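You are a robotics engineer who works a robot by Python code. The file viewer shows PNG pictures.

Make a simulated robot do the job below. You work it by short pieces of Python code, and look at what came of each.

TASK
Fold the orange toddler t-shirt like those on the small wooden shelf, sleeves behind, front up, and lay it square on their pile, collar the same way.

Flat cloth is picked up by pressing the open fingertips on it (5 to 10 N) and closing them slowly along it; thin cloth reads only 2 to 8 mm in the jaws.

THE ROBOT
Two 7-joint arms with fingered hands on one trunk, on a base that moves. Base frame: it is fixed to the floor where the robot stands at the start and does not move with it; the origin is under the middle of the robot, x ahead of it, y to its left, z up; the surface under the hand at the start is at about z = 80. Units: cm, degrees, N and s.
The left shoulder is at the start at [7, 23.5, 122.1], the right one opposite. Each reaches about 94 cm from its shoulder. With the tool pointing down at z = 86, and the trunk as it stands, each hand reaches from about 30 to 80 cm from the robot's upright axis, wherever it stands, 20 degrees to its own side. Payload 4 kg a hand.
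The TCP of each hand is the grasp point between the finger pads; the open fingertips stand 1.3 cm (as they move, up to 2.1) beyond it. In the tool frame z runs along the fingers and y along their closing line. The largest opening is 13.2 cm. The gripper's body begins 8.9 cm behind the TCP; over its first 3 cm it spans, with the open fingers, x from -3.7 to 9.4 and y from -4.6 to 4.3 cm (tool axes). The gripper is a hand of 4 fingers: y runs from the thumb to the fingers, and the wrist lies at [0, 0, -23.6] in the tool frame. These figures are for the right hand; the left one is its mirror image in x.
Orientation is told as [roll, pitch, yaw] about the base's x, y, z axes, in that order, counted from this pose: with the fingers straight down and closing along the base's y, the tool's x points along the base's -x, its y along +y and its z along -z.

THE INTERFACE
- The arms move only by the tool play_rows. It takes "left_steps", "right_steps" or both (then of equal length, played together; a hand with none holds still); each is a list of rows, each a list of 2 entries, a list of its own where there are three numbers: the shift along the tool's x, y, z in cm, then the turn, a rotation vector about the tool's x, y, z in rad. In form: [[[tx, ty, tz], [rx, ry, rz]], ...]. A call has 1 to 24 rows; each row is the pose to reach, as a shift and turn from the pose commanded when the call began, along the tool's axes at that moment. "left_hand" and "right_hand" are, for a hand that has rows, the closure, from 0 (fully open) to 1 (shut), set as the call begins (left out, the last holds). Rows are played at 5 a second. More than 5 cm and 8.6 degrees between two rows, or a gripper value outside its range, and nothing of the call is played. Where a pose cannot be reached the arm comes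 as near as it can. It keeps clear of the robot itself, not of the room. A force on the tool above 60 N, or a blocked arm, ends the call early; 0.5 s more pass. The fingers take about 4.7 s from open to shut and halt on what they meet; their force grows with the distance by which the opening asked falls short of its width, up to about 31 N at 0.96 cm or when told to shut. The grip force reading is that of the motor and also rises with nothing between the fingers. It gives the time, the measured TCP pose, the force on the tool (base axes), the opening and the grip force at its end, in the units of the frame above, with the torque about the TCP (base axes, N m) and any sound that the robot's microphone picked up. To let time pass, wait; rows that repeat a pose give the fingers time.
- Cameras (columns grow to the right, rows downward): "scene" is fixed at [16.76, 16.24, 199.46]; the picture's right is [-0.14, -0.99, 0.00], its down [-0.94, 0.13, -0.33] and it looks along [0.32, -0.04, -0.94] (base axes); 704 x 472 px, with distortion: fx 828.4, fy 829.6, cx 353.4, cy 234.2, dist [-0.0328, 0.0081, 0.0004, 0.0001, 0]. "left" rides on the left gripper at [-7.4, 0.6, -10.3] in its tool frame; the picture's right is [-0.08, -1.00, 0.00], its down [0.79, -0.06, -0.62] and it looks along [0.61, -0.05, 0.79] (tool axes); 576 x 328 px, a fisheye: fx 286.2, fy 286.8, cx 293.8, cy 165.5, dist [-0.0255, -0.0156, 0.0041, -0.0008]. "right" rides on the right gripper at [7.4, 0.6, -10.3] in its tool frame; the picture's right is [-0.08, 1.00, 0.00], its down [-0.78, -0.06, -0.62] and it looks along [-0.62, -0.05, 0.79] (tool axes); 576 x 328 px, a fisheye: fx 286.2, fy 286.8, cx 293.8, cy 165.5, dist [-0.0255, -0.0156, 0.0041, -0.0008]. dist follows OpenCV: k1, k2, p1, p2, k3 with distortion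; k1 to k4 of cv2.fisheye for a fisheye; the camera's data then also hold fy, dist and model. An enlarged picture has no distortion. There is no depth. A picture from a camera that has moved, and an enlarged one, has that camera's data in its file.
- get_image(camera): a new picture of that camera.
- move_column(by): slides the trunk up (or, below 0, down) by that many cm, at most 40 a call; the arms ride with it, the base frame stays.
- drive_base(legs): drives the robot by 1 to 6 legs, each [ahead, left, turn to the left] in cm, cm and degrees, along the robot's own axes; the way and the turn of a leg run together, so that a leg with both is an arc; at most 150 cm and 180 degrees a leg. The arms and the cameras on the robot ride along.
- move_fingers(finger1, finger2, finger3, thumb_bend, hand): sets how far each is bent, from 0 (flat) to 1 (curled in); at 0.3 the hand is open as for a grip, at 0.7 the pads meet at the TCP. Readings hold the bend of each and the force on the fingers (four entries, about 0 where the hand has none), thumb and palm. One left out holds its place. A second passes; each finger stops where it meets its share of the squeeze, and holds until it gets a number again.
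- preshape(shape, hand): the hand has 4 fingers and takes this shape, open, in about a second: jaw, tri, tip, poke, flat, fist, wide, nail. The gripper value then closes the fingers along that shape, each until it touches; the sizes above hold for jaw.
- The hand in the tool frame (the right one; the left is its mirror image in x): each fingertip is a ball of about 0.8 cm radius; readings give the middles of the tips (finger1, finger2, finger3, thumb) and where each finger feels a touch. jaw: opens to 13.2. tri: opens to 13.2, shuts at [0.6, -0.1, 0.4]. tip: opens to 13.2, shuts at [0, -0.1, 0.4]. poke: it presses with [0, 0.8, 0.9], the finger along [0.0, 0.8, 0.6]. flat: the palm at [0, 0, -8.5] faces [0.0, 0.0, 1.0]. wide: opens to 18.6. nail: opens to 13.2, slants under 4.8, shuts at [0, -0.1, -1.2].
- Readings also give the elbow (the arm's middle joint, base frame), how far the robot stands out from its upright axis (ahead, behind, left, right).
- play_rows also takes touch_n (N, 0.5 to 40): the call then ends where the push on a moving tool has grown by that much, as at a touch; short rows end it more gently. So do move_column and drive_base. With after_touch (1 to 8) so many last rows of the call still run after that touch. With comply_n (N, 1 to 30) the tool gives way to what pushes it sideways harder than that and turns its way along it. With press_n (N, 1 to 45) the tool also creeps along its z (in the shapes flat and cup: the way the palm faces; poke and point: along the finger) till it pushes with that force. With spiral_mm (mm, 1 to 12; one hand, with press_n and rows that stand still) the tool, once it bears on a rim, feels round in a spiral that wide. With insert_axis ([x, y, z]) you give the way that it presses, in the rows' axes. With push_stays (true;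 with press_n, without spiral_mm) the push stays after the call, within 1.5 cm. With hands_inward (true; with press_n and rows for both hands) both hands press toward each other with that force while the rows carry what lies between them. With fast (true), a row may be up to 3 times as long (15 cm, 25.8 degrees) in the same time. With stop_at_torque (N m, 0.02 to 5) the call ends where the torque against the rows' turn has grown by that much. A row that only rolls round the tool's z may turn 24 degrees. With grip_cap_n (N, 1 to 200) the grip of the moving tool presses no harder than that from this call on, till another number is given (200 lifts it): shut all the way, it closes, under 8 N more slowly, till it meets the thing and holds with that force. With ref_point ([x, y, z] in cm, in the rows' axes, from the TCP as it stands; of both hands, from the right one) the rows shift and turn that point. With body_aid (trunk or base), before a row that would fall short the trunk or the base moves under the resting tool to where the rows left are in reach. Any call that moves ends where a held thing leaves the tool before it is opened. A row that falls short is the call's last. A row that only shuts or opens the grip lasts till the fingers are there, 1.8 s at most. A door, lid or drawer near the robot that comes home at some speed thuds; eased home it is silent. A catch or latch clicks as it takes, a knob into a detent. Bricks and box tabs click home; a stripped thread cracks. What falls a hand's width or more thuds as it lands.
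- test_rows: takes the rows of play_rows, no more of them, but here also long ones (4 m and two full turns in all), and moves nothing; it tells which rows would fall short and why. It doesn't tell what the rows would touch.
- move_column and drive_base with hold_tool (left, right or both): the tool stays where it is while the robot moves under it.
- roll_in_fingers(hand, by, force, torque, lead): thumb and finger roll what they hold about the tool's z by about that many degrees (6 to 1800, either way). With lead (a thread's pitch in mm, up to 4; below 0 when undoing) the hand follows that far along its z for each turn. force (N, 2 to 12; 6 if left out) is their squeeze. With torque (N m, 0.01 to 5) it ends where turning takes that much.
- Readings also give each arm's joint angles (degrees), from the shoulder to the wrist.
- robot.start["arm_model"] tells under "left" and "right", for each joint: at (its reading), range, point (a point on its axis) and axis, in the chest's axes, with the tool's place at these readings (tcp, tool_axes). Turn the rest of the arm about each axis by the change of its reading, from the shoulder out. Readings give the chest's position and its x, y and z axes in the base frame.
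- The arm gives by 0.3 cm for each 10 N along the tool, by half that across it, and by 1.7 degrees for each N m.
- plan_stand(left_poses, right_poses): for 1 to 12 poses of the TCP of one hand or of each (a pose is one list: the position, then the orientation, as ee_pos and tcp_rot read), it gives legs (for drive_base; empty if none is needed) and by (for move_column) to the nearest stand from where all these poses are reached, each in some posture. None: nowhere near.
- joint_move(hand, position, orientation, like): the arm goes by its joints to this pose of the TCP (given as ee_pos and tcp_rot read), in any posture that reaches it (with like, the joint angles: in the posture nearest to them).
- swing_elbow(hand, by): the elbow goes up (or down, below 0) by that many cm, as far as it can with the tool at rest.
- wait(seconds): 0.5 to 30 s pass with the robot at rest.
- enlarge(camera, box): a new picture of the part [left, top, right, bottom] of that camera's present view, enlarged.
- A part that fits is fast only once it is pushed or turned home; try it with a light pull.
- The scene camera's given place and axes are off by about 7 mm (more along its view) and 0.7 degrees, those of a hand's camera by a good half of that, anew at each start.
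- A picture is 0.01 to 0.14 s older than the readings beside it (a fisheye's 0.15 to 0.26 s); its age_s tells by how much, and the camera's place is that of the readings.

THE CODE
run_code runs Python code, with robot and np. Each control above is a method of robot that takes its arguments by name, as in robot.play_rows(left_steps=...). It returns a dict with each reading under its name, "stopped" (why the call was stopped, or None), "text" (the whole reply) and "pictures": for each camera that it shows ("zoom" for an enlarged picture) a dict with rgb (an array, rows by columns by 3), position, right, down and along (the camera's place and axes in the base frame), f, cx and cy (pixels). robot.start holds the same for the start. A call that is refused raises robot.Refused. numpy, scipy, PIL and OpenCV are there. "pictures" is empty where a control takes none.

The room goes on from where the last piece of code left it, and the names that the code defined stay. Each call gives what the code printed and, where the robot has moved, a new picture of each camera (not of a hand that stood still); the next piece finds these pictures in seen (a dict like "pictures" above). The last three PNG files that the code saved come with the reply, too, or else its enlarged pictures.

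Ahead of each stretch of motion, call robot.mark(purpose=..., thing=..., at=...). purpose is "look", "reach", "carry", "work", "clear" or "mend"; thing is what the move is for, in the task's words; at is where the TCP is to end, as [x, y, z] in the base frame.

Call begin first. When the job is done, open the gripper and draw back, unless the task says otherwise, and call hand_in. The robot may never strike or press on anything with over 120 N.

Request:
begin()

```text
The code runs in /workdir/runs/start0.
time_s: 0.0
left_ee_pos: [46.33, 34.6, 108.66]
left_tcp_rot: [0.2, 0.3, -0.2]
left_wrist_force: [0.0, 0.0, 0.0]
left_moment: [0.0, 0.0, 0.0]
left_finger_gap: 13.18
left_grasp_force: 0.1
left_shape: jaw
left_bend: [0.3, 0.3, 0.3, 0.3]
left_finger forces: [0.0, 0.0, 0.0, 0.0, 0.0, 0.0]
left_fingertips: [[-2.42, 7.36, 0.47], [-0.06, 7.41, 0.5], [2.3, 7.36, 0.49], [0.0, -7.61, 0.42]]
left_joint angles: [-24.0, 134.1, 31.8, 113.5, -72.1, 35.6, -129.4]
left_elbow: [19.79, 47.29, 144.2]
right_ee_pos: [54.29, -12.74, 106.17]
right_tcp_rot: [0.1, 0.1, -0.2]
right_wrist_force: [0.0, 0.0, 0.0]
right_moment: [0.0, 0.0, 0.0]
right_finger_gap: 13.18
right_grasp_force: 0.2
right_shape: jaw
right_bend: [0.3, 0.3, 0.3, 0.3]
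right_finger forces: [0.1, 0.0, 0.0, 0.0, 0.1, 0.0]
right_fingertips: [[2.25, 7.35, 0.51], [-0.02, 7.36, 0.52], [-2.35, 7.39, 0.56], [0.04, -7.54, 0.38]]
right_joint angles: [131.0, 21.2, -123.0, 97.1, -69.1, 35.4, 71.7]
right_elbow: [33.29, -33.59, 142.59]
trunk travel left (down, up): [-70.0, 24.0]
robot x, y, heading: [-0.02, -0.06, -0.0]
stands out: [60.0, 29.0, 56.0, 41.0]
chest position: [0.42, 0.11, 122.01]
chest axes: [[1.0, 0.0, -0.0033], [0.0, 1.0, -0.0008], [0.0033, 0.0008, 1.0]]
at 0 s; pictures: scene, right, left
```

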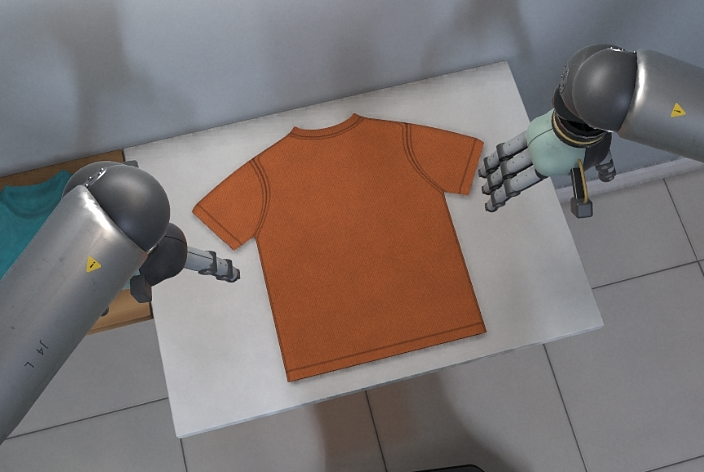

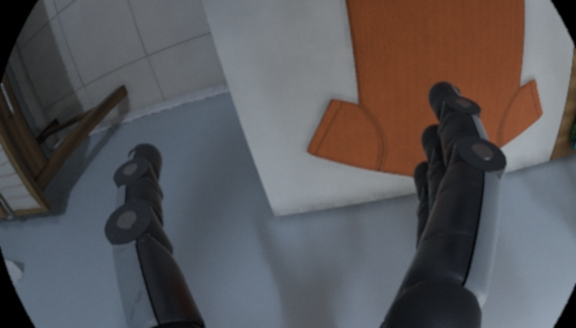

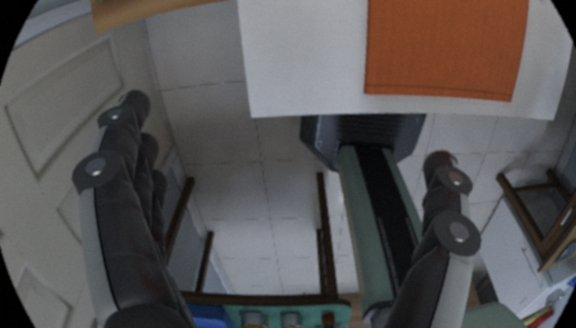

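```python
import numpy as np, cv2
from PIL import Image
print(robot.start.keys())
for k,v in robot.start['pictures'].items():
    print(k,{a:(b if a!='rgb' else b.shape) for a,b in v.items()})
print(robot.start['arm_model'])
z1=robot.enlarge(camera='scene',box=[0,130,200,350])
z2=robot.enlarge(camera='scene',box=[170,90,510,400])
z3=robot.enlarge(camera='scene',box=[260,95,400,175])
for z in (z1,z2,z3): print({a:(b if a!='rgb' else b.shape) for a,b in z['pictures']['zoom'].items()})
```

```text
dict_keys(['stopped', 'text', 'time_s', 'left_ee_pos', 'left_tcp_rot', 'left_wrist_force', 'left_moment', 'left_finger_gap', 'left_grasp_force', 'left_shape', 'left_bend', 'left_finger forces', 'left_fingertips', 'left_joint angles', 'left_elbow', 'right_ee_pos', 'right_tcp_rot', 'right_wrist_force', 'right_moment', 'right_finger_gap', 'right_grasp_force', 'right_shape', 'right_bend', 'right_finger forces', 'right_fingertips', 'right_joint angles', 'right_elbow', 'trunk travel left (down, up)', 'robot x, y, heading', 'stands out', 'chest position', 'chest axes', 'pictures', 'arm_model'])
scene {'position': array([ 16.76,  16.24, 199.46]), 'right': array([-0.1352, -0.9908,  0.    ]), 'down': array([-0.9361,  0.1277, -0.3278]), 'along': array([ 0.3248, -0.0443, -0.9447]), 'f': 828.4, 'cx': 353.4, 'cy': 234.2, 'fy': 829.6, 'dist': array([-0.0328,  0.0081,  0.0004,  0.0001,  0.    ]), 'model': 'radial', 'age_s': 0.062, 'rgb': (472, 704, 3)}
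right {'position': array([ 46.87, -12.13, 116.54]), 'right': array([0.0823, 0.9967, 0.0012]), 'down': array([ 0.7852, -0.0656,  0.6158]), 'along': array([ 0.6137, -0.0498, -0.7879]), 'f': 286.2, 'cx': 293.8, 'cy': 165.5, 'fy': 286.8, 'dist': array([-0.0255, -0.0156,  0.0041, -0.0008]), 'model': 'fisheye', 'age_s': 0.193, 'rgb': (328, 576, 3)}
left {'position': array([ 53.65,  35.08, 118.85]), 'right': array([ 0.0727, -0.9973, -0.0035]), 'down': array([-0.7821, -0.0592,  0.6204]), 'along': array([-0.6189, -0.0423, -0.7843]), 'f': 286.2, 'cx': 293.8, 'cy': 165.5, 'fy': 286.8, 'dist': array([-0.0255, -0.0156,  0.0041, -0.0008]), 'model': 'fisheye', 'age_s': 0.187, 'rgb': (328, 576, 3)}
{'left': {'at': [-24.01, 134.13, 31.84, 113.53, -72.12, 35.58, -129.45], 'range': [[-66.0, 170.0], [-23.0, 147.0], [-147.0, 147.0], [2.0, 144.0], [-84.0, 84.0], [-115.0, 115.0], [-172.0, 172.0]], 'point': [[6.59, 16.12, 0.06], [6.59, 23.45, 0.07], [9.52, 30.92, 6.71], [19.28, 47.21, 22.23], [42.0, 31.35, 17.01], [45.55, 34.27, 10.65], [45.56, 34.3, 5.15]], 'axis': [[0.0, -1.0, -0.0008], [0.9149, 0.0003, -0.4038], [-0.2812, -0.7172, -0.6376], [0.2364, 0.5922, -0.7703], [-0.6292, -0.5109, -0.5858], [-0.6321, 0.7749, 0.0032], [-0.0017, -0.0055, 1.0]], 'slides': [False, False, False, False, False, False, False], 'tcp': [45.59, 34.41, -12.98], 'tool_axes': [[-1.0, 0.0042, -0.0017], [0.0042, 1.0, 0.0056], [0.0017, 0.0055, -1.0]]}, 'right': {'at': [130.96, 21.18, -123.03, 97.13, -69.11, 35.38, 71.66], 'range': [[-66.0, 170.0], [-23.0, 147.0], [-147.0, 147.0], [2.0, 144.0], [-84.0, 84.0], [-115.0, 115.0], [-172.0, 172.0]], 'point': [[6.59, -16.33, 0.04], [6.59, -23.65, 0.03], [13.91, -27.42, 6.42], [32.82, -33.77, 20.68], [49.11, -11.59, 14.52], [53.45, -13.02, 8.14], [53.48, -13.0, 2.64]], 'axis': [[0.0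, -1.0, -0.0008], [0.6581, 0.0006, -0.7529], [0.7021, -0.3618, 0.6134], [-0.4035, 0.5076, 0.7613], [0.7695, -0.2619, 0.5825], [0.3186, 0.9479, 0.0052], [0.0057, 0.0036, -1.0]], 'slides': [False, False, False, False, False, False, False], 'tcp': [53.58, -12.93, -15.49], 'tool_axes': [[-1.0, 0.0042, -0.0057], [0.0042, 1.0, 0.0036], [0.0057, 0.0036, -1.0]]}}
{'position': array([ 16.76,  16.24, 199.46]), 'right': array([-0.1352, -0.9908,  0.    ]), 'down': array([-0.9361,  0.1277, -0.3278]), 'along': array([ 0.3248, -0.0443, -0.9447]), 'f': 1774.4, 'cx': 770.3, 'cy': 224.4, 'age_s': 0.062, 'rgb': (474, 704, 3)}
{'position': array([ 16.76,  16.24, 199.46]), 'right': array([-0.1352, -0.9908,  0.    ]), 'down': array([-0.9361,  0.1277, -0.3278]), 'along': array([ 0.3248, -0.0443, -0.9447]), 'f': 1263.8, 'cx': 372.5, 'cy': 220.2, 'age_s': 0.062, 'rgb': (474, 704, 3)}
{'position': array([ 16.76,  16.24, 199.46]), 'right': array([-0.1352, -0.9908,  0.    ]), 'down': array([-0.9361,  0.1277, -0.3278]), 'along': array([ 0.3248, -0.0443, -0.9447]), 'f': 4160.2, 'cx': 469.5, 'cy': 734.6, 'age_s': 0.062, 'rgb': (474, 704, 3)}
at 0 s; pictures: 002_zoom.png, 003_zoom.png, 004_zoom.png
```

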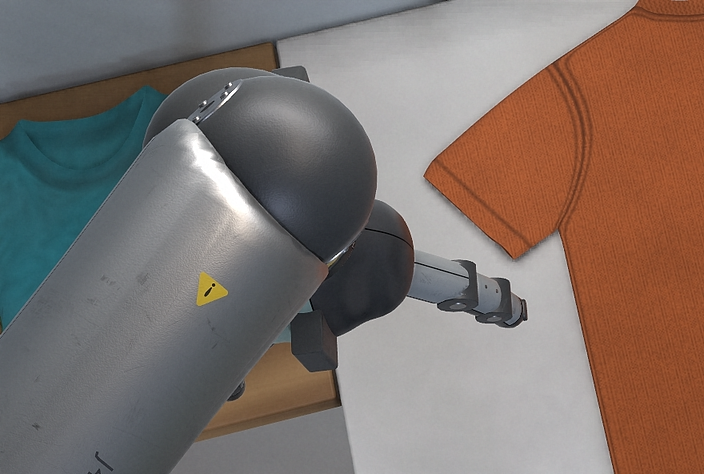

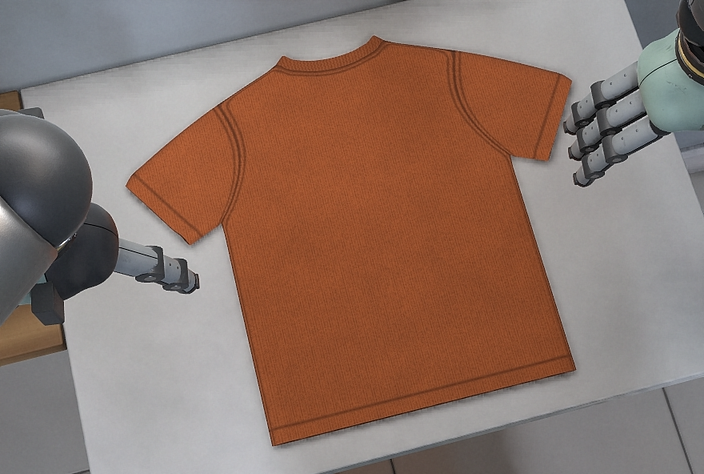

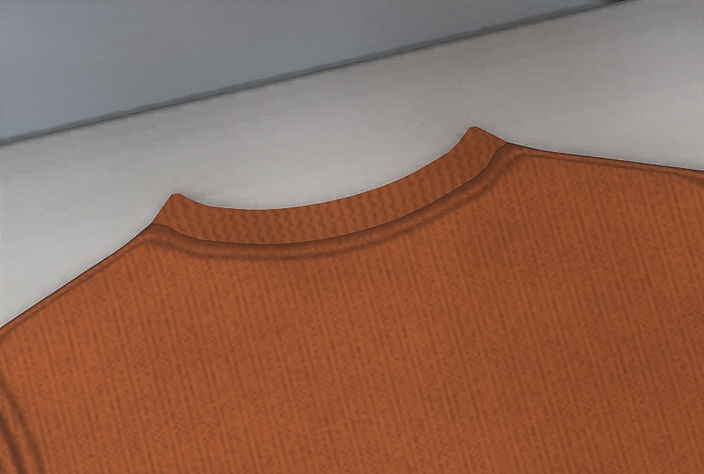

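```python
from scipy.spatial.transform import Rotation as Rot
def ray(p,uv):
    uv=np.array(uv,float).reshape(-1,1,2)
    K=np.array([[p['f'],0,p['cx']],[0,p.get('fy',p['f']),p['cy']],[0,0,1]])
    if p.get('model')=='fisheye':
        n=cv2.fisheye.undistortPoints(uv,K,np.array(p['dist'],float).reshape(4,1)).reshape(-1,2)
    elif p.get('model')=='radial':
        n=cv2.undistortPoints(uv,K,np.array(p['dist'],float)).reshape(-1,2)
    else:
        n=(uv.reshape(-1,2)-[p['cx'],p['cy']])/p['f']
    d=n[:,:1]*p['right']+n[:,1:]*p['down']+p['along']
    return d/np.linalg.norm(d,axis=1,keepdims=True)
def onz(p,uv,z=80.):
    d=ray(p,uv); t=(z-p['position'][2])/d[:,2]
    return np.array(p['position'])+d*t[:,None]
def proj(p,P):
    P=np.array(P,float).reshape(-1,3)-p['position']
    c=np.stack([P@p['right'],P@p['down'],P@p['along']],1)
    K=np.array([[p['f'],0,p['cx']],[0,p.get('fy',p['f']),p['cy']],[0,0,1]])
    if p.get('model')=='fisheye':
        r=np.hypot(c[:,0],c[:,1]); th=np.arctan2(r,c[:,2]); k=p['dist']
        td=th*(1+k[0]*th**2+k[1]*th**4+k[2]*th**6+k[3]*th**8)
        n=c[:,:2]*(td/np.maximum(r,1e-9))[:,None]
    else:
        n=c[:,:2]/c[:,2:]
        if p.get('model')=='radial':
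            k1,k2,p1,p2,k3=p['dist']; x,y=n.T; r2=x*x+y*y; g=1+k1*r2+k2*r2**2+k3*r2**3
            n=np.stack([x*g+2*p1*x*y+p2*(r2+2*x*x),y*g+p1*(r2+2*y*y)+2*p2*x*y],1)
    return n*[K[0,0],K[1,1]]+[K[0,2],K[1,2]]
def tri(pairs):
    A=np.zeros((3,3));b=np.zeros(3)
    for p,uv in pairs:
        d=ray(p,uv)[0];M=np.eye(3)-np.outer(d,d);A+=M;b+=M@p['position']
    X=np.linalg.solve(A,b)
    return X,[float(np.linalg.norm(np.cross(X-p['position'],ray(p,uv)[0]))) for p,uv in pairs]
def ortho(p,z,x0=20,x1=100,y0=-40,y1=90,s=7,grid=True,name='o.png'):
    xs=x1-np.arange(int((x1-x0)*s))/s; ys=y1-np.arange(int((y1-y0)*s))/s
    X,Y=np.meshgrid(xs,ys,indexing='ij')
    uv=proj(p,np.stack([X.ravel(),Y.ravel(),np.full(X.size,z)],1)).astype(np.float32)
    im=cv2.remap(np.ascontiguousarray(p['rgb']),uv[:,0].reshape(X.shape),uv[:,1].reshape(X.shape),cv2.INTER_CUBIC)
    if grid:
        ov=im.copy()
        for x in range(int(np.ceil(x0/5)*5),int(x1)+1,5):
            r=int(round((x1-x)*s)); cv2.line(ov,(0,r),(ov.shape[1],r),(255,255,0) if x%10==0 else (200,200,200),1)
        for y in range(int(np.ceil(y0/5)*5),int(y1)+1,5):
            c=int(round((y1-y)*s)); cv2.line(ov,(c,0),(c,ov.shape[0]),(255,255,0) if y%10==0 else (200,200,200),1)
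        im=cv2.addWeighted(ov,0.3,im,0.7,0)
        for x in range(int(np.ceil(x0/10)*10),int(x1)+1,10): cv2.putText(im,str(x),(2,int((x1-x)*s)-2),0,0.4,(255,255,0),1)
        for y in range(int(np.ceil(y0/10)*10),int(y1)+1,10): cv2.putText(im,str(y),(int((y1-y)*s)+2,12),0,0.4,(255,255,0),1)
    if name: Image.fromarray(im).save(name)
    return im
np.set_printoptions(precision=2,suppress=True,linewidth=150)
S0=robot.start['pictures']
Z2=z2['pictures']['zoom']
pts={'hemL':(273,445),'hemR':(576,369),'pitL':(222,224),'pitR':(511,156),'cuffLlo':(191,245),'cuffLhi':(126,184),'cuffRlo':(547,160),'cuffRhi':(572,79),'shL':(219,104),'shR':(455,50),'neckL':(276,65),'neckR':(384,42),'colL':(282,56),'colR':(375,36)}
for k,v in pts.items(): print(k,onz(Z2,v)[0])
print('table',onz(S0['scene'],[(124,148),(507,61),(603,325),(179,437)]))
print(tri([(Z2,pts['hemL']),(S0['left'],(365,93))]),tri([(Z2,pts['hemR']),(S0['left'],(511,101))]))
print(tri([(Z2,pts['cuffRhi']),(S0['right'],(308,151))]),tri([(Z2,pts['cuffRlo']),(S0['right'],(333,99))]))
print(tri([(S0['scene'],(507,61)),(S0['right'],(275,215))]),tri([(S0['scene'],(179,437)),(S0['left'],(251,117))]))
ortho(S0['scene'],80);
```

```text
hemL [36.88 22.96 80.  ]
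hemR [40.18 -6.7  80.  ]
pitL [59.47 25.6  80.  ]
pitR [62.78 -4.27 80.  ]
cuffLlo [57.69 28.86 80.  ]
cuffLhi [65.04 34.8  80.  ]
cuffRlo [61.86 -7.83 80.  ]
cuffRhi [ 70.44 -12.04  80.  ]
shL [72.57 24.64 80.  ]
shR [75.4 -0.5 80. ]
neckL [76.21 18.31 80.  ]
neckR [77.33  6.76 80.  ]
colL [77.16 17.57 80.  ]
colR [78.16  7.6  80.  ]
table [[ 77.1   44.79  80.  ]
 [ 84.35 -18.56  80.  ]
 [ 38.83 -23.93  80.  ]
 [ 31.19  39.11  80.  ]]
(array([37.09, 23.01, 78.82]), [0.01699273780965405, 0.016992737809659195]) (array([40.62, -7.05, 78.83]), [0.23401367899636483, 0.23401367899635822])
(array([ 69.13, -11.57,  84.13]), [0.668582172773408, 0.6685821727734267]) (array([62.41, -7.91, 81.21]), [0.974475283651983, 0.9744752836519838])
(array([ 82.21, -17.81,  84.06]), [0.41941603453058923, 0.4194160345305708]) (array([31.33, 39.95, 78.54]), [0.5497572723199844, 0.5497572723199775])
at 0 s; pictures: o.png
```

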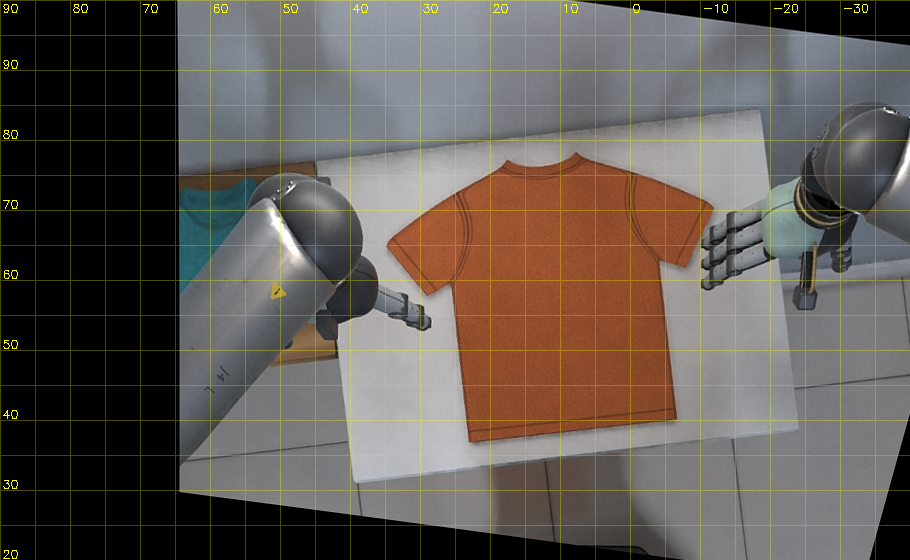

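```python
za=robot.enlarge(camera='left',box=[60,0,280,125])['pictures']['zoom']
zb=robot.enlarge(camera='right',box=[470,50,576,190])['pictures']['zoom']
zc=robot.enlarge(camera='scene',box=[0,150,130,240])['pictures']['zoom']
for z in (za,zb,zc): print({a:(b if a!='rgb' else b.shape) for a,b in z.items()})
print(onz(S0['scene'],[(600,200),(704,172)],0), onz(S0['scene'],[(450,466)],20))
```

```text
{'position': array([ 53.65,  35.08, 118.85]), 'right': array([ 0.07, -1.  , -0.  ]), 'down': array([-0.78, -0.06,  0.62]), 'along': array([-0.62, -0.04, -0.78]), 'f': 424.5, 'cx': 596.3, 'cy': 528.7, 'age_s': 0.187, 'rgb': (576, 576, 3)}
{'position': array([ 46.87, -12.13, 116.54]), 'right': array([0.08, 1.  , 0.  ]), 'down': array([ 0.79, -0.07,  0.62]), 'along': array([ 0.61, -0.05, -0.79]), 'f': 251.7, 'cx': 36.1, 'cy': 539.5, 'age_s': 0.193, 'rgb': (576, 576, 3)}
{'position': array([ 16.76,  16.24, 199.46]), 'right': array([-0.14, -0.99,  0.  ]), 'down': array([-0.94,  0.13, -0.33]), 'along': array([ 0.32, -0.04, -0.94]), 'f': 4335.8, 'cx': 1868.8, 'cy': 443.1, 'age_s': 0.062, 'rgb': (474, 704, 3)}
[[ 85.99 -57.74   0.  ]
 [ 90.02 -86.9    0.  ]] [[24.86 -5.29 20.  ]]
at 0 s; pictures: 005_zoom.png, 006_zoom.png, 007_zoom.png
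```

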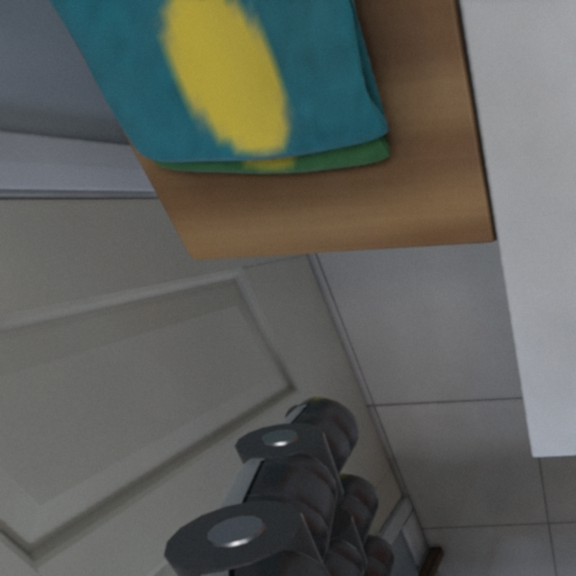

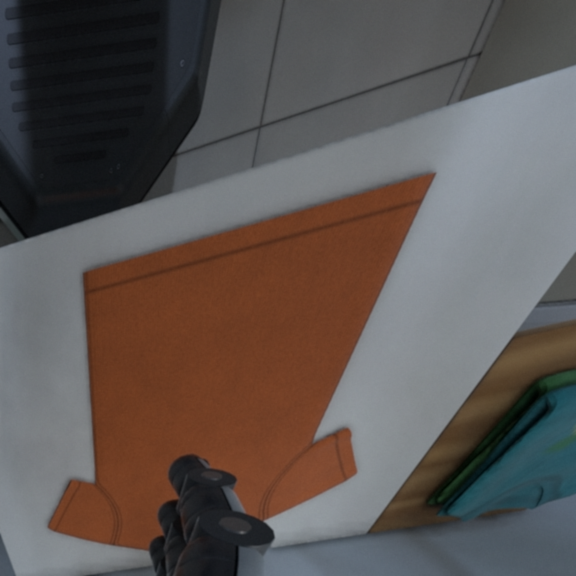

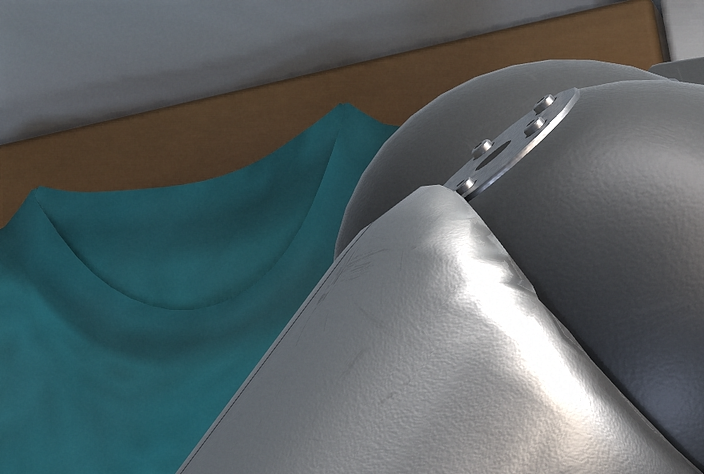

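```python
for zz in (80,81,82,83,84):
    a=onz(za,[(387,133),(140,155),(388,157),(160,165)],zz); c=onz(zc,[(37,187),(345,102)],zz)
    print(zz,a[:,:2].ravel(),'w',np.linalg.norm(a[0]-a[1]),'collar',c[:,:2].ravel(),np.linalg.norm(c[0]-c[1]))
print('shelf',onz(za,[(495,240),(193,261),(532,457)],80))
print('shirt by right cam',onz(zb,[(84,272),(435,173),(348,428),(356,473),(312,443),(72,480),(48,527),(367,534)],80))
print('shirt by left cam',onz(S0['left'],[(365,93),(511,101)],80))
print(tri([(za,(495,240)),(z1['pictures']['zoom'],(340,405))]))
print(tri([(zb,(367,534)),(z1['pictures']['zoom'],(277,42))]))
zd=robot.enlarge(camera='left',box=[30,0,330,170])['pictures']['zoom']
ze=robot.enlarge(camera='right',box=[530,70,576,170])['pictures']['zoom']
```

```text
80 [55.77 49.49 53.4  66.76 54.54 49.7  52.95 65.68] w 17.43615049407753 collar [73.2  63.59 74.74 54.44] 9.271662936455456
81 [55.72 49.11 53.41 65.94 54.51 49.32 52.97 64.89] w 16.987343531553005 collar [72.73 63.19 74.25 54.12] 9.194049819625937
82 [55.66 48.74 53.41 65.13 54.49 48.95 52.99 64.1 ] w 16.538536569028487 collar [72.26 62.79 73.76 53.8 ] 9.116436702796413
83 [55.61 48.37 53.42 64.31 54.47 48.57 53.01 63.31] w 16.08972960650397 collar [71.79 62.4  73.28 53.48] 9.038823585966863
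84 [55.55 48.   53.43 63.5  54.45 48.19 53.02 62.53] w 15.640922643979453 collar [71.31 62.   72.79 53.16] 8.961210469137344
shelf [[50.29 42.68 80.  ]
 [47.2  66.32 80.  ]
 [31.88 40.27 80.  ]]
shirt by right cam [[ 41.67  -6.82  80.  ]
 [ 38.2   23.16  80.  ]
 [ 59.56  29.76  80.  ]
 [ 66.54  35.39  80.  ]
 [ 61.26  26.03  80.  ]
 [ 64.09  -7.91  80.  ]
 [ 72.7  -12.1   80.  ]
 [ 79.07  45.53  80.  ]]
shirt by left cam [[37.58 23.35 80.  ]
 [41.17 -5.99 80.  ]]
(array([49.94, 43.1 , 75.73]), [0.41427315637408113, 0.4142731563740915])
(array([77.65, 44.6 , 80.39]), [0.8756634173277134, 0.8756634173277141])
at 0 s; pictures: 008_zoom.png, 009_zoom.png
```

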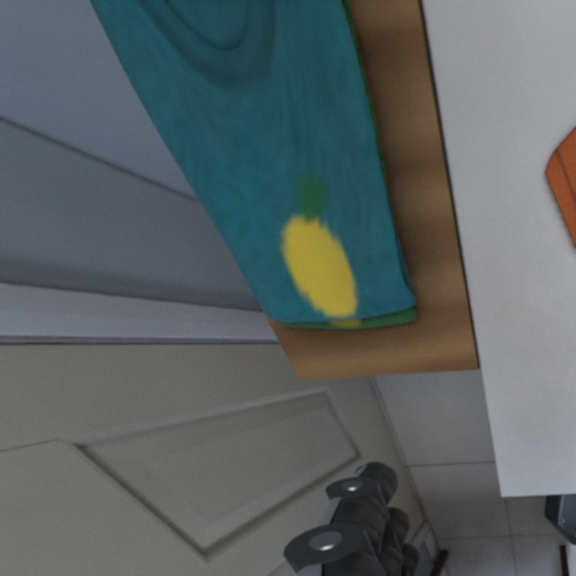

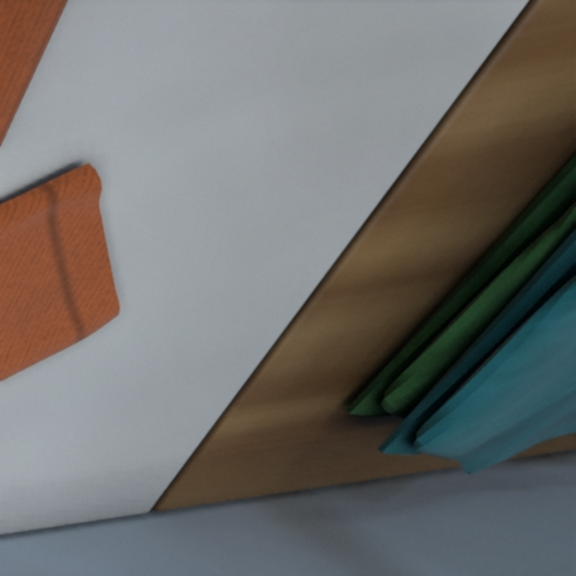

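```python
R0=np.diag([-1.,1,-1])
def RM(rpy): return Rot.from_euler('xyz',rpy,degrees=True).as_matrix()@R0
def RPY(R): return Rot.from_matrix(R@R0.T).as_euler('xyz',degrees=True)
def pose(r,h): return np.array(r[h+'_ee_pos'],float),RM(r[h+'_tcp_rot'])
def tips(r,h):
    p,R=pose(r,h); return p+np.array(r[h+'_fingertips'])@R.T
def P(zz): return zz['pictures']['zoom']
def save(im,n): Image.fromarray(im).save(n)
def overlay(p,Pts,n,rad=None):
    im=np.ascontiguousarray(p['rgb']).copy()
    for X,uv in zip(np.array(Pts).reshape(-1,3),proj(p,Pts)):
        rr=3 if rad is None else int(round(rad*p['f']/np.linalg.norm(X-p['position'])))
        if np.all(np.abs(uv)<5000): cv2.circle(im,(int(round(uv[0])),int(round(uv[1]))),rr,(0,255,0),1)
    save(im,n)
zr=P(robot.enlarge(camera='scene',box=[450,140,570,225])); zl=P(robot.enlarge(camera='scene',box=[160,230,280,310]))
overlay(zr,tips(robot.start,'right'),'a.png',0.8); overlay(zl,tips(robot.start,'left'),'b.png',0.8)
print(proj(zr,tips(robot.start,'right')),proj(zl,tips(robot.start,'left')))
ortho(zd,83,40,85,35,80,12,name='c.png');
```

```text
[[238.65 293.33]
 [219.07 199.07]
 [198.2  104.42]
 [880.83 118.06]] [[-379.1   191.18]
 [-377.75  306.13]
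 [-371.8   421.74]
 [ 388.81  211.77]]
at 0 s; pictures: a.png, b.png, c.png
```

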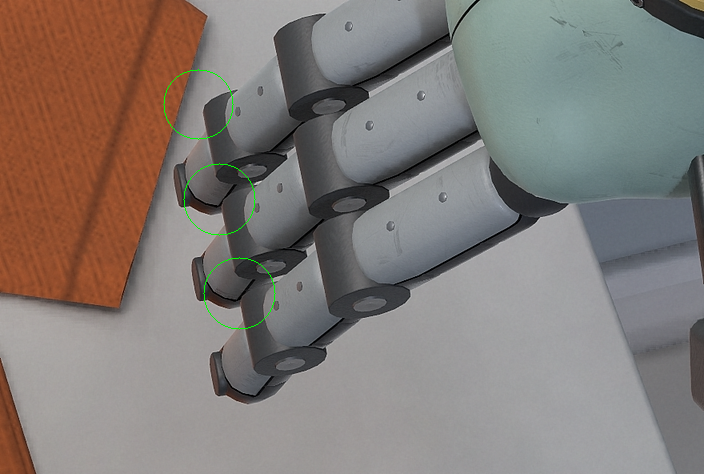

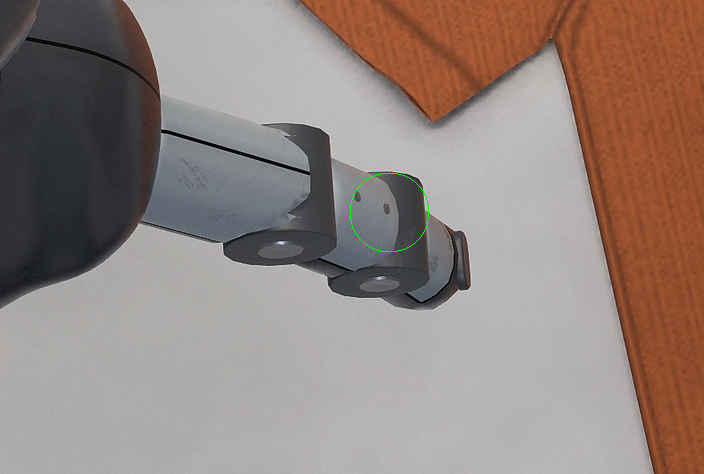

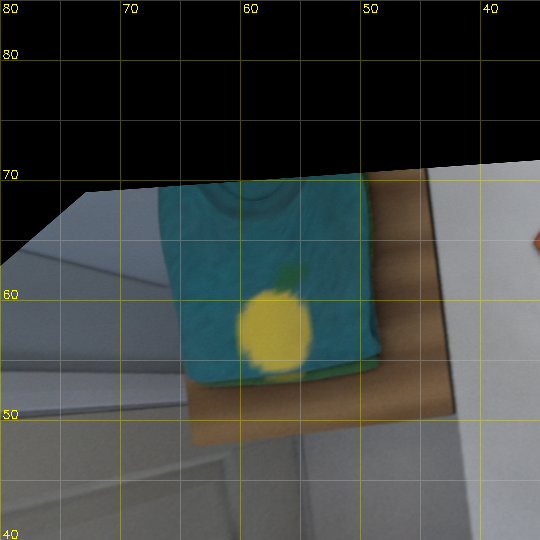

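```python
from scipy.optimize import least_squares
def corr(p,e,kind):
    q=dict(p); B=np.stack([p['right'],p['down'],p['along']],1)
    B2=B@Rot.from_rotvec(np.radians(e[3:])).as_matrix()
    q['position']=np.array(p['position'])+B@e[:3]; q['right'],q['down'],q['along']=B2.T; return q
obs=[('scene',Z2,k,v) for k,v in pts.items()]
obs+=[('left',S0['left'],'hemL',(365,93)),('left',S0['left'],'hemR',(511,101)),('left',za,'tNL',(532,457)),('scene',S0['scene'],'tNL',(179,437)),
 ('left',zd,'cuffLhi',(546,172)),
 ('right',zb,'hemR',(84,272)),('right',zb,'hemL',(435,173)),('right',zb,'pitL',(312,443)),('right',zb,'cuffLhi',(356,473)),('right',zb,'cuffRlo',(72,480)),('right',zb,'cuffRhi',(48,527)),
 ('right',S0['right'],'tFR',(275,215)),('scene',S0['scene'],'tFR',(507,61)),('scene',S0['scene'],'tNR',(603,325)),('scene',S0['scene'],'tFL',(124,148)),('right',zb,'tFL',(367,534))]
tr=tips(robot.start,'right'); tl=tips(robot.start,'left')
tipobs=[(zr,tr[0],(243,372)),(zr,tr[1],(224,277)),(zr,tr[2],(207,183)),(zl,tl[3],(432,272))]
names=sorted({o[2] for o in obs}); X0={}
for c,p,k,uv in obs: X0.setdefault(k,onz(p,uv,80)[0][:2])
def unpack(x): return {'scene':x[:6],'left':x[6:12],'right':x[12:18]},x[18],{k:x[19+2*i:21+2*i] for i,k in enumerate(names)}
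def res(x):
    E,zt,X=unpack(x); r=[]
    for c,p,k,uv in obs:
        Xp=np.r_[X[k],zt+(0 if k[0]=='t' else 0.5)]; q=corr(p,E[c],c)
        r+=list((onz(q,uv,Xp[2])[0]-Xp)[:2]/0.2)
    for p,Xp,uv in tipobs: r+=list((onz(corr(p,E['scene'],0),uv,Xp[2])[0]-Xp)[:2]/0.35)
    r+=list(E['scene']/[.5,.5,.9,.5,.5,.5])+list(E['left']/[.35,.35,.4,.35,.35,.35])+list(E['right']/[.35,.35,.4,.35,.35,.35])+[(zt-80)/0.7]
    return np.array(r)
sol=least_squares(res,np.r_[np.zeros(18),80,np.concatenate([X0[k] for k in names])])
E,zt,XP=unpack(sol.x); print(E,zt,np.abs(sol.fun).max()); 
for k in names: print(k,XP[k])
def C(p,c='scene'): return corr(p,E[c],c)
print(tri([(C(zc),(345,102)),(C(ze,'right'),(470,473))]))
for zz in (82,83,84):
    a=onz(C(za,'left'),[(387,133),(140,155)],zz); c=onz(C(zc),[(37,187),(345,102)],zz)
    print(zz,a[:,:2].ravel(),'w',np.linalg.norm(a[0]-a[1]),'collar',c[:,:2].ravel())
ortho(C(zd,'left'),83,40,85,35,80,12,name='c.png');
```

```text
{'scene': array([-0.14, -0.47, -1.1 ,  0.51, -0.12, -0.37]), 'left': array([ 0.22, -0.15, -0.44,  0.24,  0.37,  0.16]), 'right': array([ 0.16, -0.  ,  0.04,  0.13, -0.  ,  0.01])} 79.81068786840217 1.2269998722539075
colL [79.05 17.98]
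colR [80.14  7.89]
cuffLhi [66.4  35.14]
cuffLlo [59.2  29.25]
cuffRhi [ 72.41 -11.99]
cuffRlo [63.78 -7.8 ]
hemL [38.21 23.02]
hemR [41.73 -6.69]
neckL [78.07 18.72]
neckR [79.3   7.03]
pitL [61.06 25.89]
pitR [64.61 -4.21]
shL [74.33 25.09]
shR [77.39 -0.32]
tFL [79.08 45.73]
tFR [ 86.92 -18.78]
tNL [32.34 39.65]
tNR [ 40.59 -24.35]
(array([74.93, 54.36, 83.08]), [0.01506083326029398, 0.015060833260297174])
82 [56.22 48.38 53.93 64.75] w 16.522342834544947 collar [73.87 63.8  75.48 54.71]
83 [56.16 48.02 53.94 63.94] w 16.07699585148781 collar [73.39 63.4  74.98 54.38]
84 [56.1  47.66 53.94 63.14] w 15.631648868430656 collar [72.91 63.   74.49 54.06]
at 0 s; pictures: c.png
```

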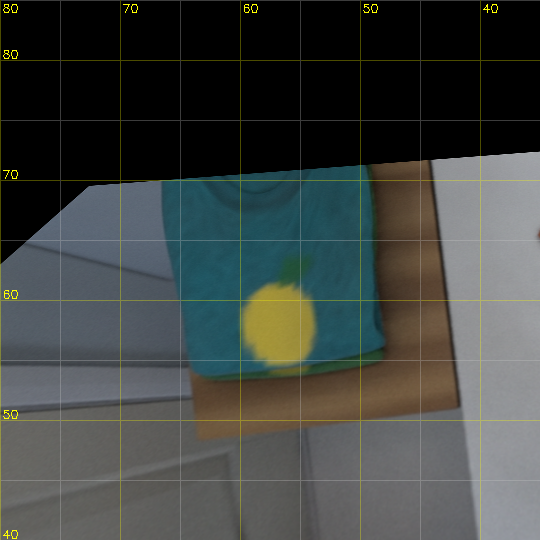

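```python
from scipy.spatial.transform import Slerp
TH=6.85; O=np.array([39.97,8.17]); eu=np.array([np.cos(np.radians(TH)),np.sin(np.radians(TH))]); ev=np.array([-eu[1],eu[0]])
def W(u,v,z): return np.r_[O+u*eu+v*ev,z]
def UV(X):
    X=np.array(X,float); d=X[...,:2]-O; return np.stack([d@eu,d@ev],-1)
Rz=lambda a:Rot.from_euler('z',a,degrees=True).as_matrix()
def ORI(yaw=0,tu=0,tv=0):
    # yaw in table frame; tu: wrist leans toward +u ; tv: wrist leans toward +v
    return Rz(TH)@Rot.from_rotvec(np.radians([-tv,tu,0])).as_matrix()@Rz(yaw)@R0
last=robot.start
def rows(h,poses,start=None):
    p0,Rr=start if start is not None else pose(last,h)
    return [[(Rr.T@(np.array(p)-p0)).round(4).tolist(),Rot.from_matrix(Rr.T@R).as_rotvec().round(5).tolist()] for p,R in poses]
def ease(n):
    t=np.arange(1,n+1)/n; return 0.5*t+0.5*(t*t*(3-2*t))
AM=robot.start['arm_model']
def FK(h,q,r=None):
    r=r or last; m=AM[h]; T=np.eye(4); ptsj=[]
    for i in range(7):
        a=np.array(m['axis'][i]); a=a/np.linalg.norm(a); c=np.array(m['point'][i]); ptsj.append(T[:3,:3]@c+T[:3,3])
        Ri=Rot.from_rotvec(a*np.radians(q[i]-m['at'][i])).as_matrix(); Ti=np.eye(4); Ti[:3,:3]=Ri; Ti[:3,3]=c-Ri@c; T=T@Ti
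    ptsj.append(T[:3,:3]@np.array(m['tcp'])+T[:3,3]); Rt=T[:3,:3]@np.array(m['tool_axes']).T
    A=np.array(r['chest axes']).T
    return np.array(ptsj)@A.T+r['chest position'],A@Rt
def show(r):
    print('t',r['time_s'],'stopped',r['stopped'])
    for h in ('left','right'):
        p,R=pose(r,h); print(h,'uv',UV(p),'z',p[2],'rot',r[h+'_tcp_rot'],'F',r[h+'_wrist_force'],'gap',r[h+'_finger_gap'],'grip',r[h+'_grasp_force'],'ff',r[h+'_finger forces'],'\n   q',r[h+'_joint angles'],'elbow',r[h+'_elbow'],'tips',r[h+'_fingertips'])
for k in names: print(k,UV(XP[k]))
pL,RL=pose(last,'left'); pR,RR=pose(last,'right')
n=24; t=np.arange(1,n+1)/n; te=ease(n)
gL=W(28.5,19.4,88); gR=W(3.2,11.7,88)
Lp=[(pL+(gL-pL)*np.array([s,s,s**1.5]),ORI(-TH+(180+TH)*a)) for s,a in zip(te,t)]
Rp=[(pR+(gR-pR)*np.array([s,s,s**1.5]),ORI(-TH+TH*s)) for s in te]
x=robot.test_rows(left_steps=rows('left',Lp),right_steps=rows('right',Rp)); print(x['text']); print(x.keys())
```

```text
colL [39.97  5.08]
colR [39.85 -5.07]
cuffLhi [29.46 23.63]
cuffLlo [21.61 18.64]
cuffRhi [ 29.8  -23.88]
cuffRlo [ 21.74 -18.69]
hemL [ 0.03 14.96]
hemR [ -0.03 -14.97]
neckL [39.09  5.93]
neckR [38.92 -5.82]
pitL [23.05 15.07]
pitR [ 22.99 -15.23]
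shL [36.14 12.7 ]
shR [ 36.14 -12.89]
tFL [43.31 32.63]
tFR [ 43.4  -32.35]
tNL [-3.82 32.17]
tNR [ -3.27 -32.36]
left hand would fall short: row 19, 20, 21, 22, 23, 24 (row 19: joint 1, 2 at its end (1 is at the shoulder); short by 0.6 cm and 2.0 degrees; another posture of the arm reaches the last pose; with body_aid the robot looks for a place from which the rows are in reach)
left fingertips at the last pose, as now bent (base frame): [[64.4, 23.1, 87.6], [66.7, 23.4, 87.6], [69.0, 23.7, 87.6], [64.9, 38.3, 87.7]]
right fingertips at the last pose, as now bent (base frame): [[38.5, 27.2, 87.6], [40.8, 27.4, 87.6], [43.1, 27.7, 87.6], [42.6, 12.6, 87.7]]
dict_keys(['stopped', 'text', 'left hand would fall short', 'left fingertips at the last pose, as now bent (base frame)', 'right fingertips at the last pose, as now bent (base frame)', 'pictures'])
at 0 s; pictures: scene
```

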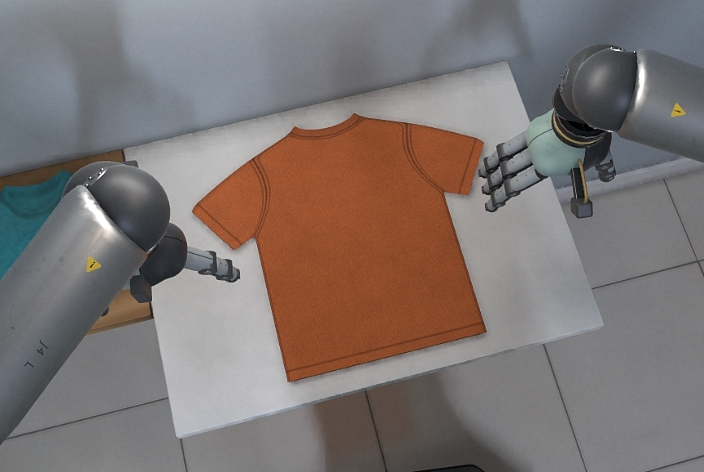

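```python
def _rot(a,th):
    K=np.array([[0,-a[2],a[1]],[a[2],0,-a[0]],[-a[1],a[0],0]]); return np.eye(3)+np.sin(th)*K+(1-np.cos(th))*K@K
AX={h:np.array([np.array(a)/np.linalg.norm(a) for a in AM[h]['axis']]) for h in ('left','right')}
def FKJ(h,q,chest,A):
    m=AM[h]; Rr=np.eye(3); tt=np.zeros(3); ps=[];ax=[]
    for i in range(7):
        c=np.array(m['point'][i]); ps.append(Rr@c+tt); ax.append(Rr@AX[h][i])
        Ri=_rot(AX[h][i],np.radians(q[i]-m['at'][i])); tt=Rr@(c-Ri@c)+tt; Rr=Rr@Ri
    p=A@(Rr@np.array(m['tcp'])+tt)+chest; ps=np.array(ps)@A.T+chest; ax=np.array(ax)@A.T
    J=np.r_[np.cross(ax,p-ps).T,ax.T*20]
    return p,A@Rr@np.array(m['tool_axes']).T,J,ps
def IK(h,p,R,q0,chest=None,A=None,it=60,center=0.0):
    chest=np.array(last['chest position']) if chest is None else chest; A=np.array(last['chest axes']).T if A is None else A
    lo,hi=np.array(AM[h]['range']).T; q=np.array(q0,float)
    for k in range(it):
        pp,RR_,J,ps=FKJ(h,q,chest,A); e=np.r_[p-pp,20*Rot.from_matrix(R@RR_.T).as_rotvec()]
        if np.linalg.norm(e)<0.02 and (center==0 or k>25): break
        free=np.ones(7)
        for _ in range(3):
            Jf=J*free; Ji=Jf.T@np.linalg.inv(Jf@Jf.T+0.5*np.eye(6)); dq=np.degrees(Ji@e)
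            if center and k<25:
                g=-(((q-(lo+hi)/2)/((hi-lo)/2))**5)*center; dq=dq+(np.eye(7)-Ji@Jf)@(g*free)
            bad=((q>=hi)&(dq>0))|((q<=lo)&(dq<0))
            if not bad.any(): break
            free[bad]=0
        dq*=min(1,15/max(1e-9,np.abs(dq).max())); q=np.clip(q+dq,lo,hi)
    return q,np.linalg.norm(e),ps
def margin(h,q):
    lo,hi=np.array(AM[h]['range']).T; return np.minimum(q-lo,hi-q).min()
rng=np.random.default_rng(0)
def sols(h,p,R,N=40,dz=0):
    lo,hi=np.array(AM[h]['range']).T; out=[]
    for i in range(N):
        q,e,ps=IK(h,p,R,rng.uniform(lo,hi),chest=np.array(last['chest position'])+[0,0,dz],center=8,it=80)
        if e<0.1: out.append((margin(h,q),q,ps[3]))
    out.sort(key=lambda a:-a[0]); keep=[]
    for o in out:
        if all(np.abs(o[1]-k[1]).max()>40 for k in keep): keep.append(o)
    return keep
for nm,p,R in [('sleeve',W(28.5,19.4,82),ORI(180)),('sleeve end',W(28.5,-2.5,83),ORI(180)),('hemR',W(3.2,-11.7,82),ORI(180)),('shoulder',W(35,6.5,82),ORI(180)),('hem',W(3,6.5,83),ORI(180))]:
    for dz in (0,15):
        print(nm,dz)
        for m_,q,el in sols('left',p,R,25,dz): print('   ',round(m_),q.round(),el.round())
```

```text
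sleeve 0
    19 [  95.   26. -123.   56.  -65.   20.   40.] [ 39.  37. 123.]
    12 [ 98. -11. 131.  59.  58.  26. 134.] [ 42.  19. 125.]
    6 [  40.    2.   14.   68.  -24. -109.  -73.] [32. 26. 98.]
sleeve 15
    22 [  74.   13. -125.   26.  -56.   25.   32.] [ 40.  29. 126.]
    21 [  47.   -2.   13.   34.   47.  -75. -137.] [ 34.  23. 115.]
    19 [ 74.   0. 128.  25.  56.  25. 148.] [ 40.  26. 126.]
    11 [ 60.  15. -34.  13. -61. -48. -23.] [ 38.  31. 122.]
sleeve end 0
    13 [  94.   -4. -134.   39.  -62.   35.   58.] [ 42.  19. 122.]
    11 [  51.  -11.    3.   50.  -42. -104.  -36.] [ 35.  17. 103.]
    11 [  47.  -10.  -10.   57.    2. -104.  -72.] [ 34.  17. 101.]
    7 [  60.  -16.  -15.   30.   71.  -95. -133.] [ 37.  13. 108.]
    1 [ 97. -22. 145.  45.  53.  40. 154.] [ 40.  12. 124.]
sleeve end 15
    16 [ 55.  -7. -14.  18. -23. -72. -47.] [ 37.  18. 120.]
    9 [ 53. -14.  -3.  20.  21. -73. -91.] [ 36.  15. 119.]
hemR 0
    16 [  95.    4. -112.   97.  -68.    2.   99.] [ 42.  23. 124.]
hemR 15
    23 [  76.    0. -117.   79.  -61.   -9.   87.] [ 40.  21. 127.]
    17 [ 10.  -6. -37.  86.   8. -98. -54.] [ 15.  18. 104.]
    12 [ 10. -11. -22.  83. -45. -99. -14.] [ 16.  16. 104.]
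    1 [  22.   -8.  -56.   73.   83. -103. -111.] [ 21.  16. 106.]
shoulder 0
    22 [ 62.  -1.   0.  29. -29. -91. -54.] [ 39.  23. 108.]
    18 [ 59.  -5.  -4.  35.  14. -93. -91.] [ 38.  21. 107.]
shoulder 15
hem 0
    22 [ 103.   32. -123.  120.  -62.   -2.   91.] [ 38.  39. 128.]
hem 15
    25 [  81.   29. -122.  103.  -56.  -16.   78.] [ 38.  38. 130.]
    13 [  -5.   -2.   -9.  106.  -13. -102.  -62.] [  7.  22. 102.]
at 0 s; pictures: none, as the robot has not moved
```

```python
def stand(u,v,dz,hd=TH):
    A=Rz(hd)@np.array(robot.start['chest axes']).T; return W(u,v,122+dz)+A@[0.44,0.17,0],A
tasks={'left':[('sleeve',28.5,19.4,82,180),('sleeve end',28.5,-3,83,180),('hemR',3.2,-11.7,82,180),('hemR up',3.2,-8,90,180),('shoulder',35,6.5,82,180),('top',20,6.5,100,180),('hem',2,6.5,83,180)],
       'right':[('sleeve',28.5,-19.4,82,0),('sleeve end',28.5,3,83,0),('hemL',3.2,11.7,82,0),('hemL up',3.2,8,90,0),('shoulder',35,-6.5,82,0),('top',20,-6.5,100,0),('hem',2,-6.5,83,0)]}
for u0,dz in [(-34,0),(-34,-8),(-32,0),(-32,-8)]:
    ch,A=stand(u0,0,dz); print('stand',u0,dz)
    for h in tasks:
        for nm,u,v,z,yaw in tasks[h]:
            q,e,ps=IK(h,W(u,v,z),ORI(yaw),[105,25,-123,80,-65,20,60 if h=='left' else 100],ch,A,it=80,center=8)
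            print('  ',h,nm,'err %.2f'%e,'margin %.0f'%margin(h,q),q.round(),'elbow',UV(ps[3]).round(),ps[3][2].round(),'j5',UV(ps[4]).round(),ps[4][2].round())
```

```text
stand -34 0
   left sleeve err 0.00 margin 15 [  93.   23. -115.   69.  -69.   11.   48.] elbow [ 6. 34.] 123.0 j5 [27. 18.] 113.0
   left sleeve end err 0.00 margin 12 [  92.  -11. -118.   44.  -70.   21.   58.] elbow [ 7. 15.] 122.0 j5 [26. -5.] 114.0
   left hemR err 0.00 margin 12 [  95.  -11. -111.   96.  -68.    3.  106.] elbow [ 7. 14.] 124.0 j5 [  3. -12.] 113.0
   left hemR up err 0.00 margin 18 [ 109.   -4. -109.  108.  -66.   12.  111.] elbow [ 6. 18.] 132.0 j5 [ 2. -7.] 121.0
   left shoulder err 0.00 margin 9 [  90.  -11. -138.   29.  -61.   41.   50.] elbow [ 7. 15.] 120.0 j5 [31.  3.] 112.0
   left top err 0.00 margin 15 [ 120.   15. -117.   94.  -69.   28.   77.] elbow [ 3. 30.] 138.0 j5 [16.  6.] 131.0
   left hem err 0.00 margin 17 [  98.   18. -115.  125.  -67.   -6.  103.] elbow [ 7. 32.] 126.0 j5 [3. 6.] 114.0
   right sleeve err 0.00 margin 16 [  94.   23. -116.   70.  -68.   12.   49.] elbow [  6. -34.] 123.0 j5 [ 27. -18.] 113.0
   right sleeve end err 0.00 margin 13 [  92.  -10. -120.   45.  -69.   22.   59.] elbow [  7. -15.] 122.0 j5 [26.  5.] 114.0
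   right hemL err 0.00 margin 13 [  95.  -10. -111.   96.  -68.    3.  106.] elbow [  7. -14.] 124.0 j5 [ 3. 12.] 113.0
   right hemL up err 0.00 margin 19 [ 109.   -4. -109.  108.  -65.   12.  112.] elbow [  6. -18.] 132.0 j5 [2. 7.] 121.0
   right shoulder err 0.00 margin 9 [  90.  -11. -138.   29.  -62.   41.   50.] elbow [  7. -15.] 120.0 j5 [31. -3.] 112.0
   right top err 0.00 margin 15 [ 120.   15. -118.   94.  -69.   28.   77.] elbow [  3. -30.] 138.0 j5 [16. -6.] 131.0
   right hem err 0.00 margin 18 [  99.   18. -116.  125.  -66.   -6.  103.] elbow [  7. -32.] 126.0 j5 [ 3. -6.] 114.0
stand -34 -8
   left sleeve err 0.00 margin 13 [ 104.   23. -119.   75.  -71.   18.   51.] elbow [ 5. 35.] 121.0 j5 [27. 18.] 113.0
   left sleeve end err 0.00 margin 13 [ 102.   -9. -121.   52.  -71.   30.   63.] elbow [ 6. 15.] 120.0 j5 [25. -5.] 113.0
   left hemR err 0.00 margin 13 [ 108.  -10. -108.  102.  -66.   13.  111.] elbow [ 5. 15.] 124.0 j5 [  2. -11.] 113.0
   left hemR up err 0.00 margin 19 [ 120.   -2. -105.  110.  -65.   23.  113.] elbow [ 3. 19.] 131.0 j5 [ 0. -7.] 121.0
   left shoulder err 0.00 margin 14 [  99.   -8. -133.   35.  -69.   41.   48.] elbow [ 7. 16.] 117.0 j5 [31.  3.] 112.0
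   left top err 0.00 margin 14 [ 130.   13. -119.   91.  -70.   39.   75.] elbow [ 0. 29.] 135.0 j5 [15.  5.] 130.0
   left hem err 0.00 margin 14 [ 111.   20. -112.  130.  -66.    7.  108.] elbow [ 5. 33.] 125.0 j5 [1. 7.] 114.0
   right sleeve err 0.00 margin 14 [ 105.   23. -120.   75.  -70.   19.   51.] elbow [  5. -35.] 121.0 j5 [ 27. -18.] 113.0
   right sleeve end err 0.00 margin 14 [ 103.   -9. -122.   53.  -70.   30.   63.] elbow [  6. -15.] 120.0 j5 [25.  5.] 113.0
   right hemL err 0.00 margin 14 [ 108.   -9. -108.  102.  -66.   14.  111.] elbow [  5. -15.] 124.0 j5 [ 1. 11.] 113.0
   right hemL up err 0.00 margin 20 [ 120.   -2. -105.  110.  -64.   23.  113.] elbow [  3. -19.] 131.0 j5 [0. 7.] 121.0
   right shoulder err 0.00 margin 14 [  99.   -8. -133.   36.  -68.   41.   48.] elbow [  7. -16.] 117.0 j5 [31. -3.] 112.0
   right top err 0.00 margin 14 [ 130.   13. -120.   91.  -70.   39.   75.] elbow [  0. -29.] 135.0 j5 [15. -5.] 130.0
   right hem err 0.00 margin 14 [ 112.   20. -112.  130.  -66.    7.  108.] elbow [  5. -32.] 125.0 j5 [ 1. -7.] 114.0
stand -32 0
   left sleeve err 0.00 margin 15 [  94.   26. -114.   76.  -69.    9.   51.] elbow [ 8. 36.] 123.0 j5 [28. 19.] 113.0
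   left sleeve end err 0.00 margin 14 [  93.   -7. -116.   54.  -70.   17.   63.] elbow [ 9. 17.] 122.0 j5 [26. -4.] 114.0
   left hemR err 0.00 margin 12 [  95.  -11. -110.   99.  -68.    2.  110.] elbow [ 9. 14.] 124.0 j5 [  3. -12.] 113.0
   left hemR up err 0.00 margin 19 [ 109.   -4. -108.  111.  -65.   11.  115.] elbow [ 8. 18.] 132.0 j5 [ 2. -7.] 121.0
   left shoulder err 0.00 margin 14 [  90.   -4. -121.   37.  -70.   24.   46.] elbow [ 9. 18.] 120.0 j5 [33.  4.] 113.0
   left top err 0.00 margin 15 [ 121.   16. -116.   99.  -69.   27.   81.] elbow [ 5. 31.] 138.0 j5 [17.  6.] 131.0
   left hem err 0.00 margin 16 [  99.   18. -115.  128.  -67.   -7.  107.] elbow [ 9. 31.] 126.0 j5 [3. 6.] 114.0
   right sleeve err 0.00 margin 16 [  95.   26. -116.   76.  -68.   10.   52.] elbow [  8. -36.] 123.0 j5 [ 27. -19.] 113.0
   right sleeve end err 0.00 margin 15 [  93.   -7. -117.   55.  -69.   18.   64.] elbow [  9. -17.] 123.0 j5 [26.  4.] 114.0
   right hemL err 0.00 margin 12 [  95.  -11. -111.   99.  -68.    2.  110.] elbow [  9. -14.] 124.0 j5 [ 3. 12.] 113.0
   right hemL up err 0.00 margin 19 [ 109.   -4. -108.  111.  -65.   11.  115.] elbow [  8. -18.] 132.0 j5 [2. 7.] 121.0
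   right shoulder err 0.00 margin 15 [  90.   -4. -122.   38.  -69.   25.   47.] elbow [ 10. -18.] 121.0 j5 [33. -4.] 113.0
   right top err 0.00 margin 16 [ 121.   16. -117.   99.  -68.   27.   81.] elbow [  5. -30.] 138.0 j5 [17. -6.] 131.0
   right hem err 0.00 margin 16 [  99.   18. -116.  128.  -66.   -7.  107.] elbow [  9. -31.] 126.0 j5 [ 3. -6.] 114.0
stand -32 -8
   left sleeve err 0.00 margin 13 [ 105.   26. -118.   81.  -71.   17.   54.] elbow [ 7. 36.] 121.0 j5 [27. 18.] 113.0
   left sleeve end err 0.00 margin 14 [ 104.   -6. -118.   60.  -70.   26.   67.] elbow [ 9. 17.] 121.0 j5 [25. -4.] 114.0
   left hemR err 0.00 margin 13 [ 108.  -10. -107.  105.  -66.   13.  115.] elbow [ 7. 15.] 124.0 j5 [  2. -11.] 113.0
   left hemR up err 0.00 margin 20 [ 120.   -2. -103.  113.  -64.   22.  117.] elbow [ 5. 19.] 131.0 j5 [ 1. -7.] 121.0
   left shoulder err 0.00 margin 12 [ 100.   -2. -123.   46.  -72.   30.   50.] elbow [ 9. 20.] 118.0 j5 [32.  4.] 112.0
   left top err 0.00 margin 14 [ 131.   15. -118.   96.  -70.   38.   78.] elbow [ 2. 30.] 135.0 j5 [15.  6.] 130.0
   left hem err 0.00 margin 11 [ 112.   19. -111.  133.  -66.    6.  112.] elbow [ 7. 32.] 125.0 j5 [1. 7.] 114.0
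   right sleeve err 0.00 margin 14 [ 106.   26. -119.   81.  -70.   17.   55.] elbow [  7. -36.] 121.0 j5 [ 27. -18.] 113.0
   right sleeve end err 0.00 margin 14 [ 104.   -6. -119.   61.  -70.   27.   68.] elbow [  9. -17.] 121.0 j5 [25.  4.] 114.0
   right hemL err 0.00 margin 13 [ 109.  -10. -107.  105.  -66.   13.  115.] elbow [  7. -15.] 124.0 j5 [ 2. 11.] 113.0
   right hemL up err 0.00 margin 20 [ 121.   -2. -104.  113.  -64.   22.  117.] elbow [  5. -19.] 131.0 j5 [1. 7.] 121.0
   right shoulder err 0.00 margin 13 [ 101.   -2. -124.   47.  -71.   31.   51.] elbow [  9. -20.] 119.0 j5 [32. -4.] 112.0
   right top err 0.00 margin 14 [ 131.   15. -118.   96.  -70.   38.   78.] elbow [  2. -30.] 136.0 j5 [15. -6.] 130.0
   right hem err 0.00 margin 10 [ 112.   19. -112.  134.  -66.    6.  112.] elbow [  7. -32.] 126.0 j5 [ 1. -7.] 114.0
at 0 s; pictures: none, as the robot has not moved
```

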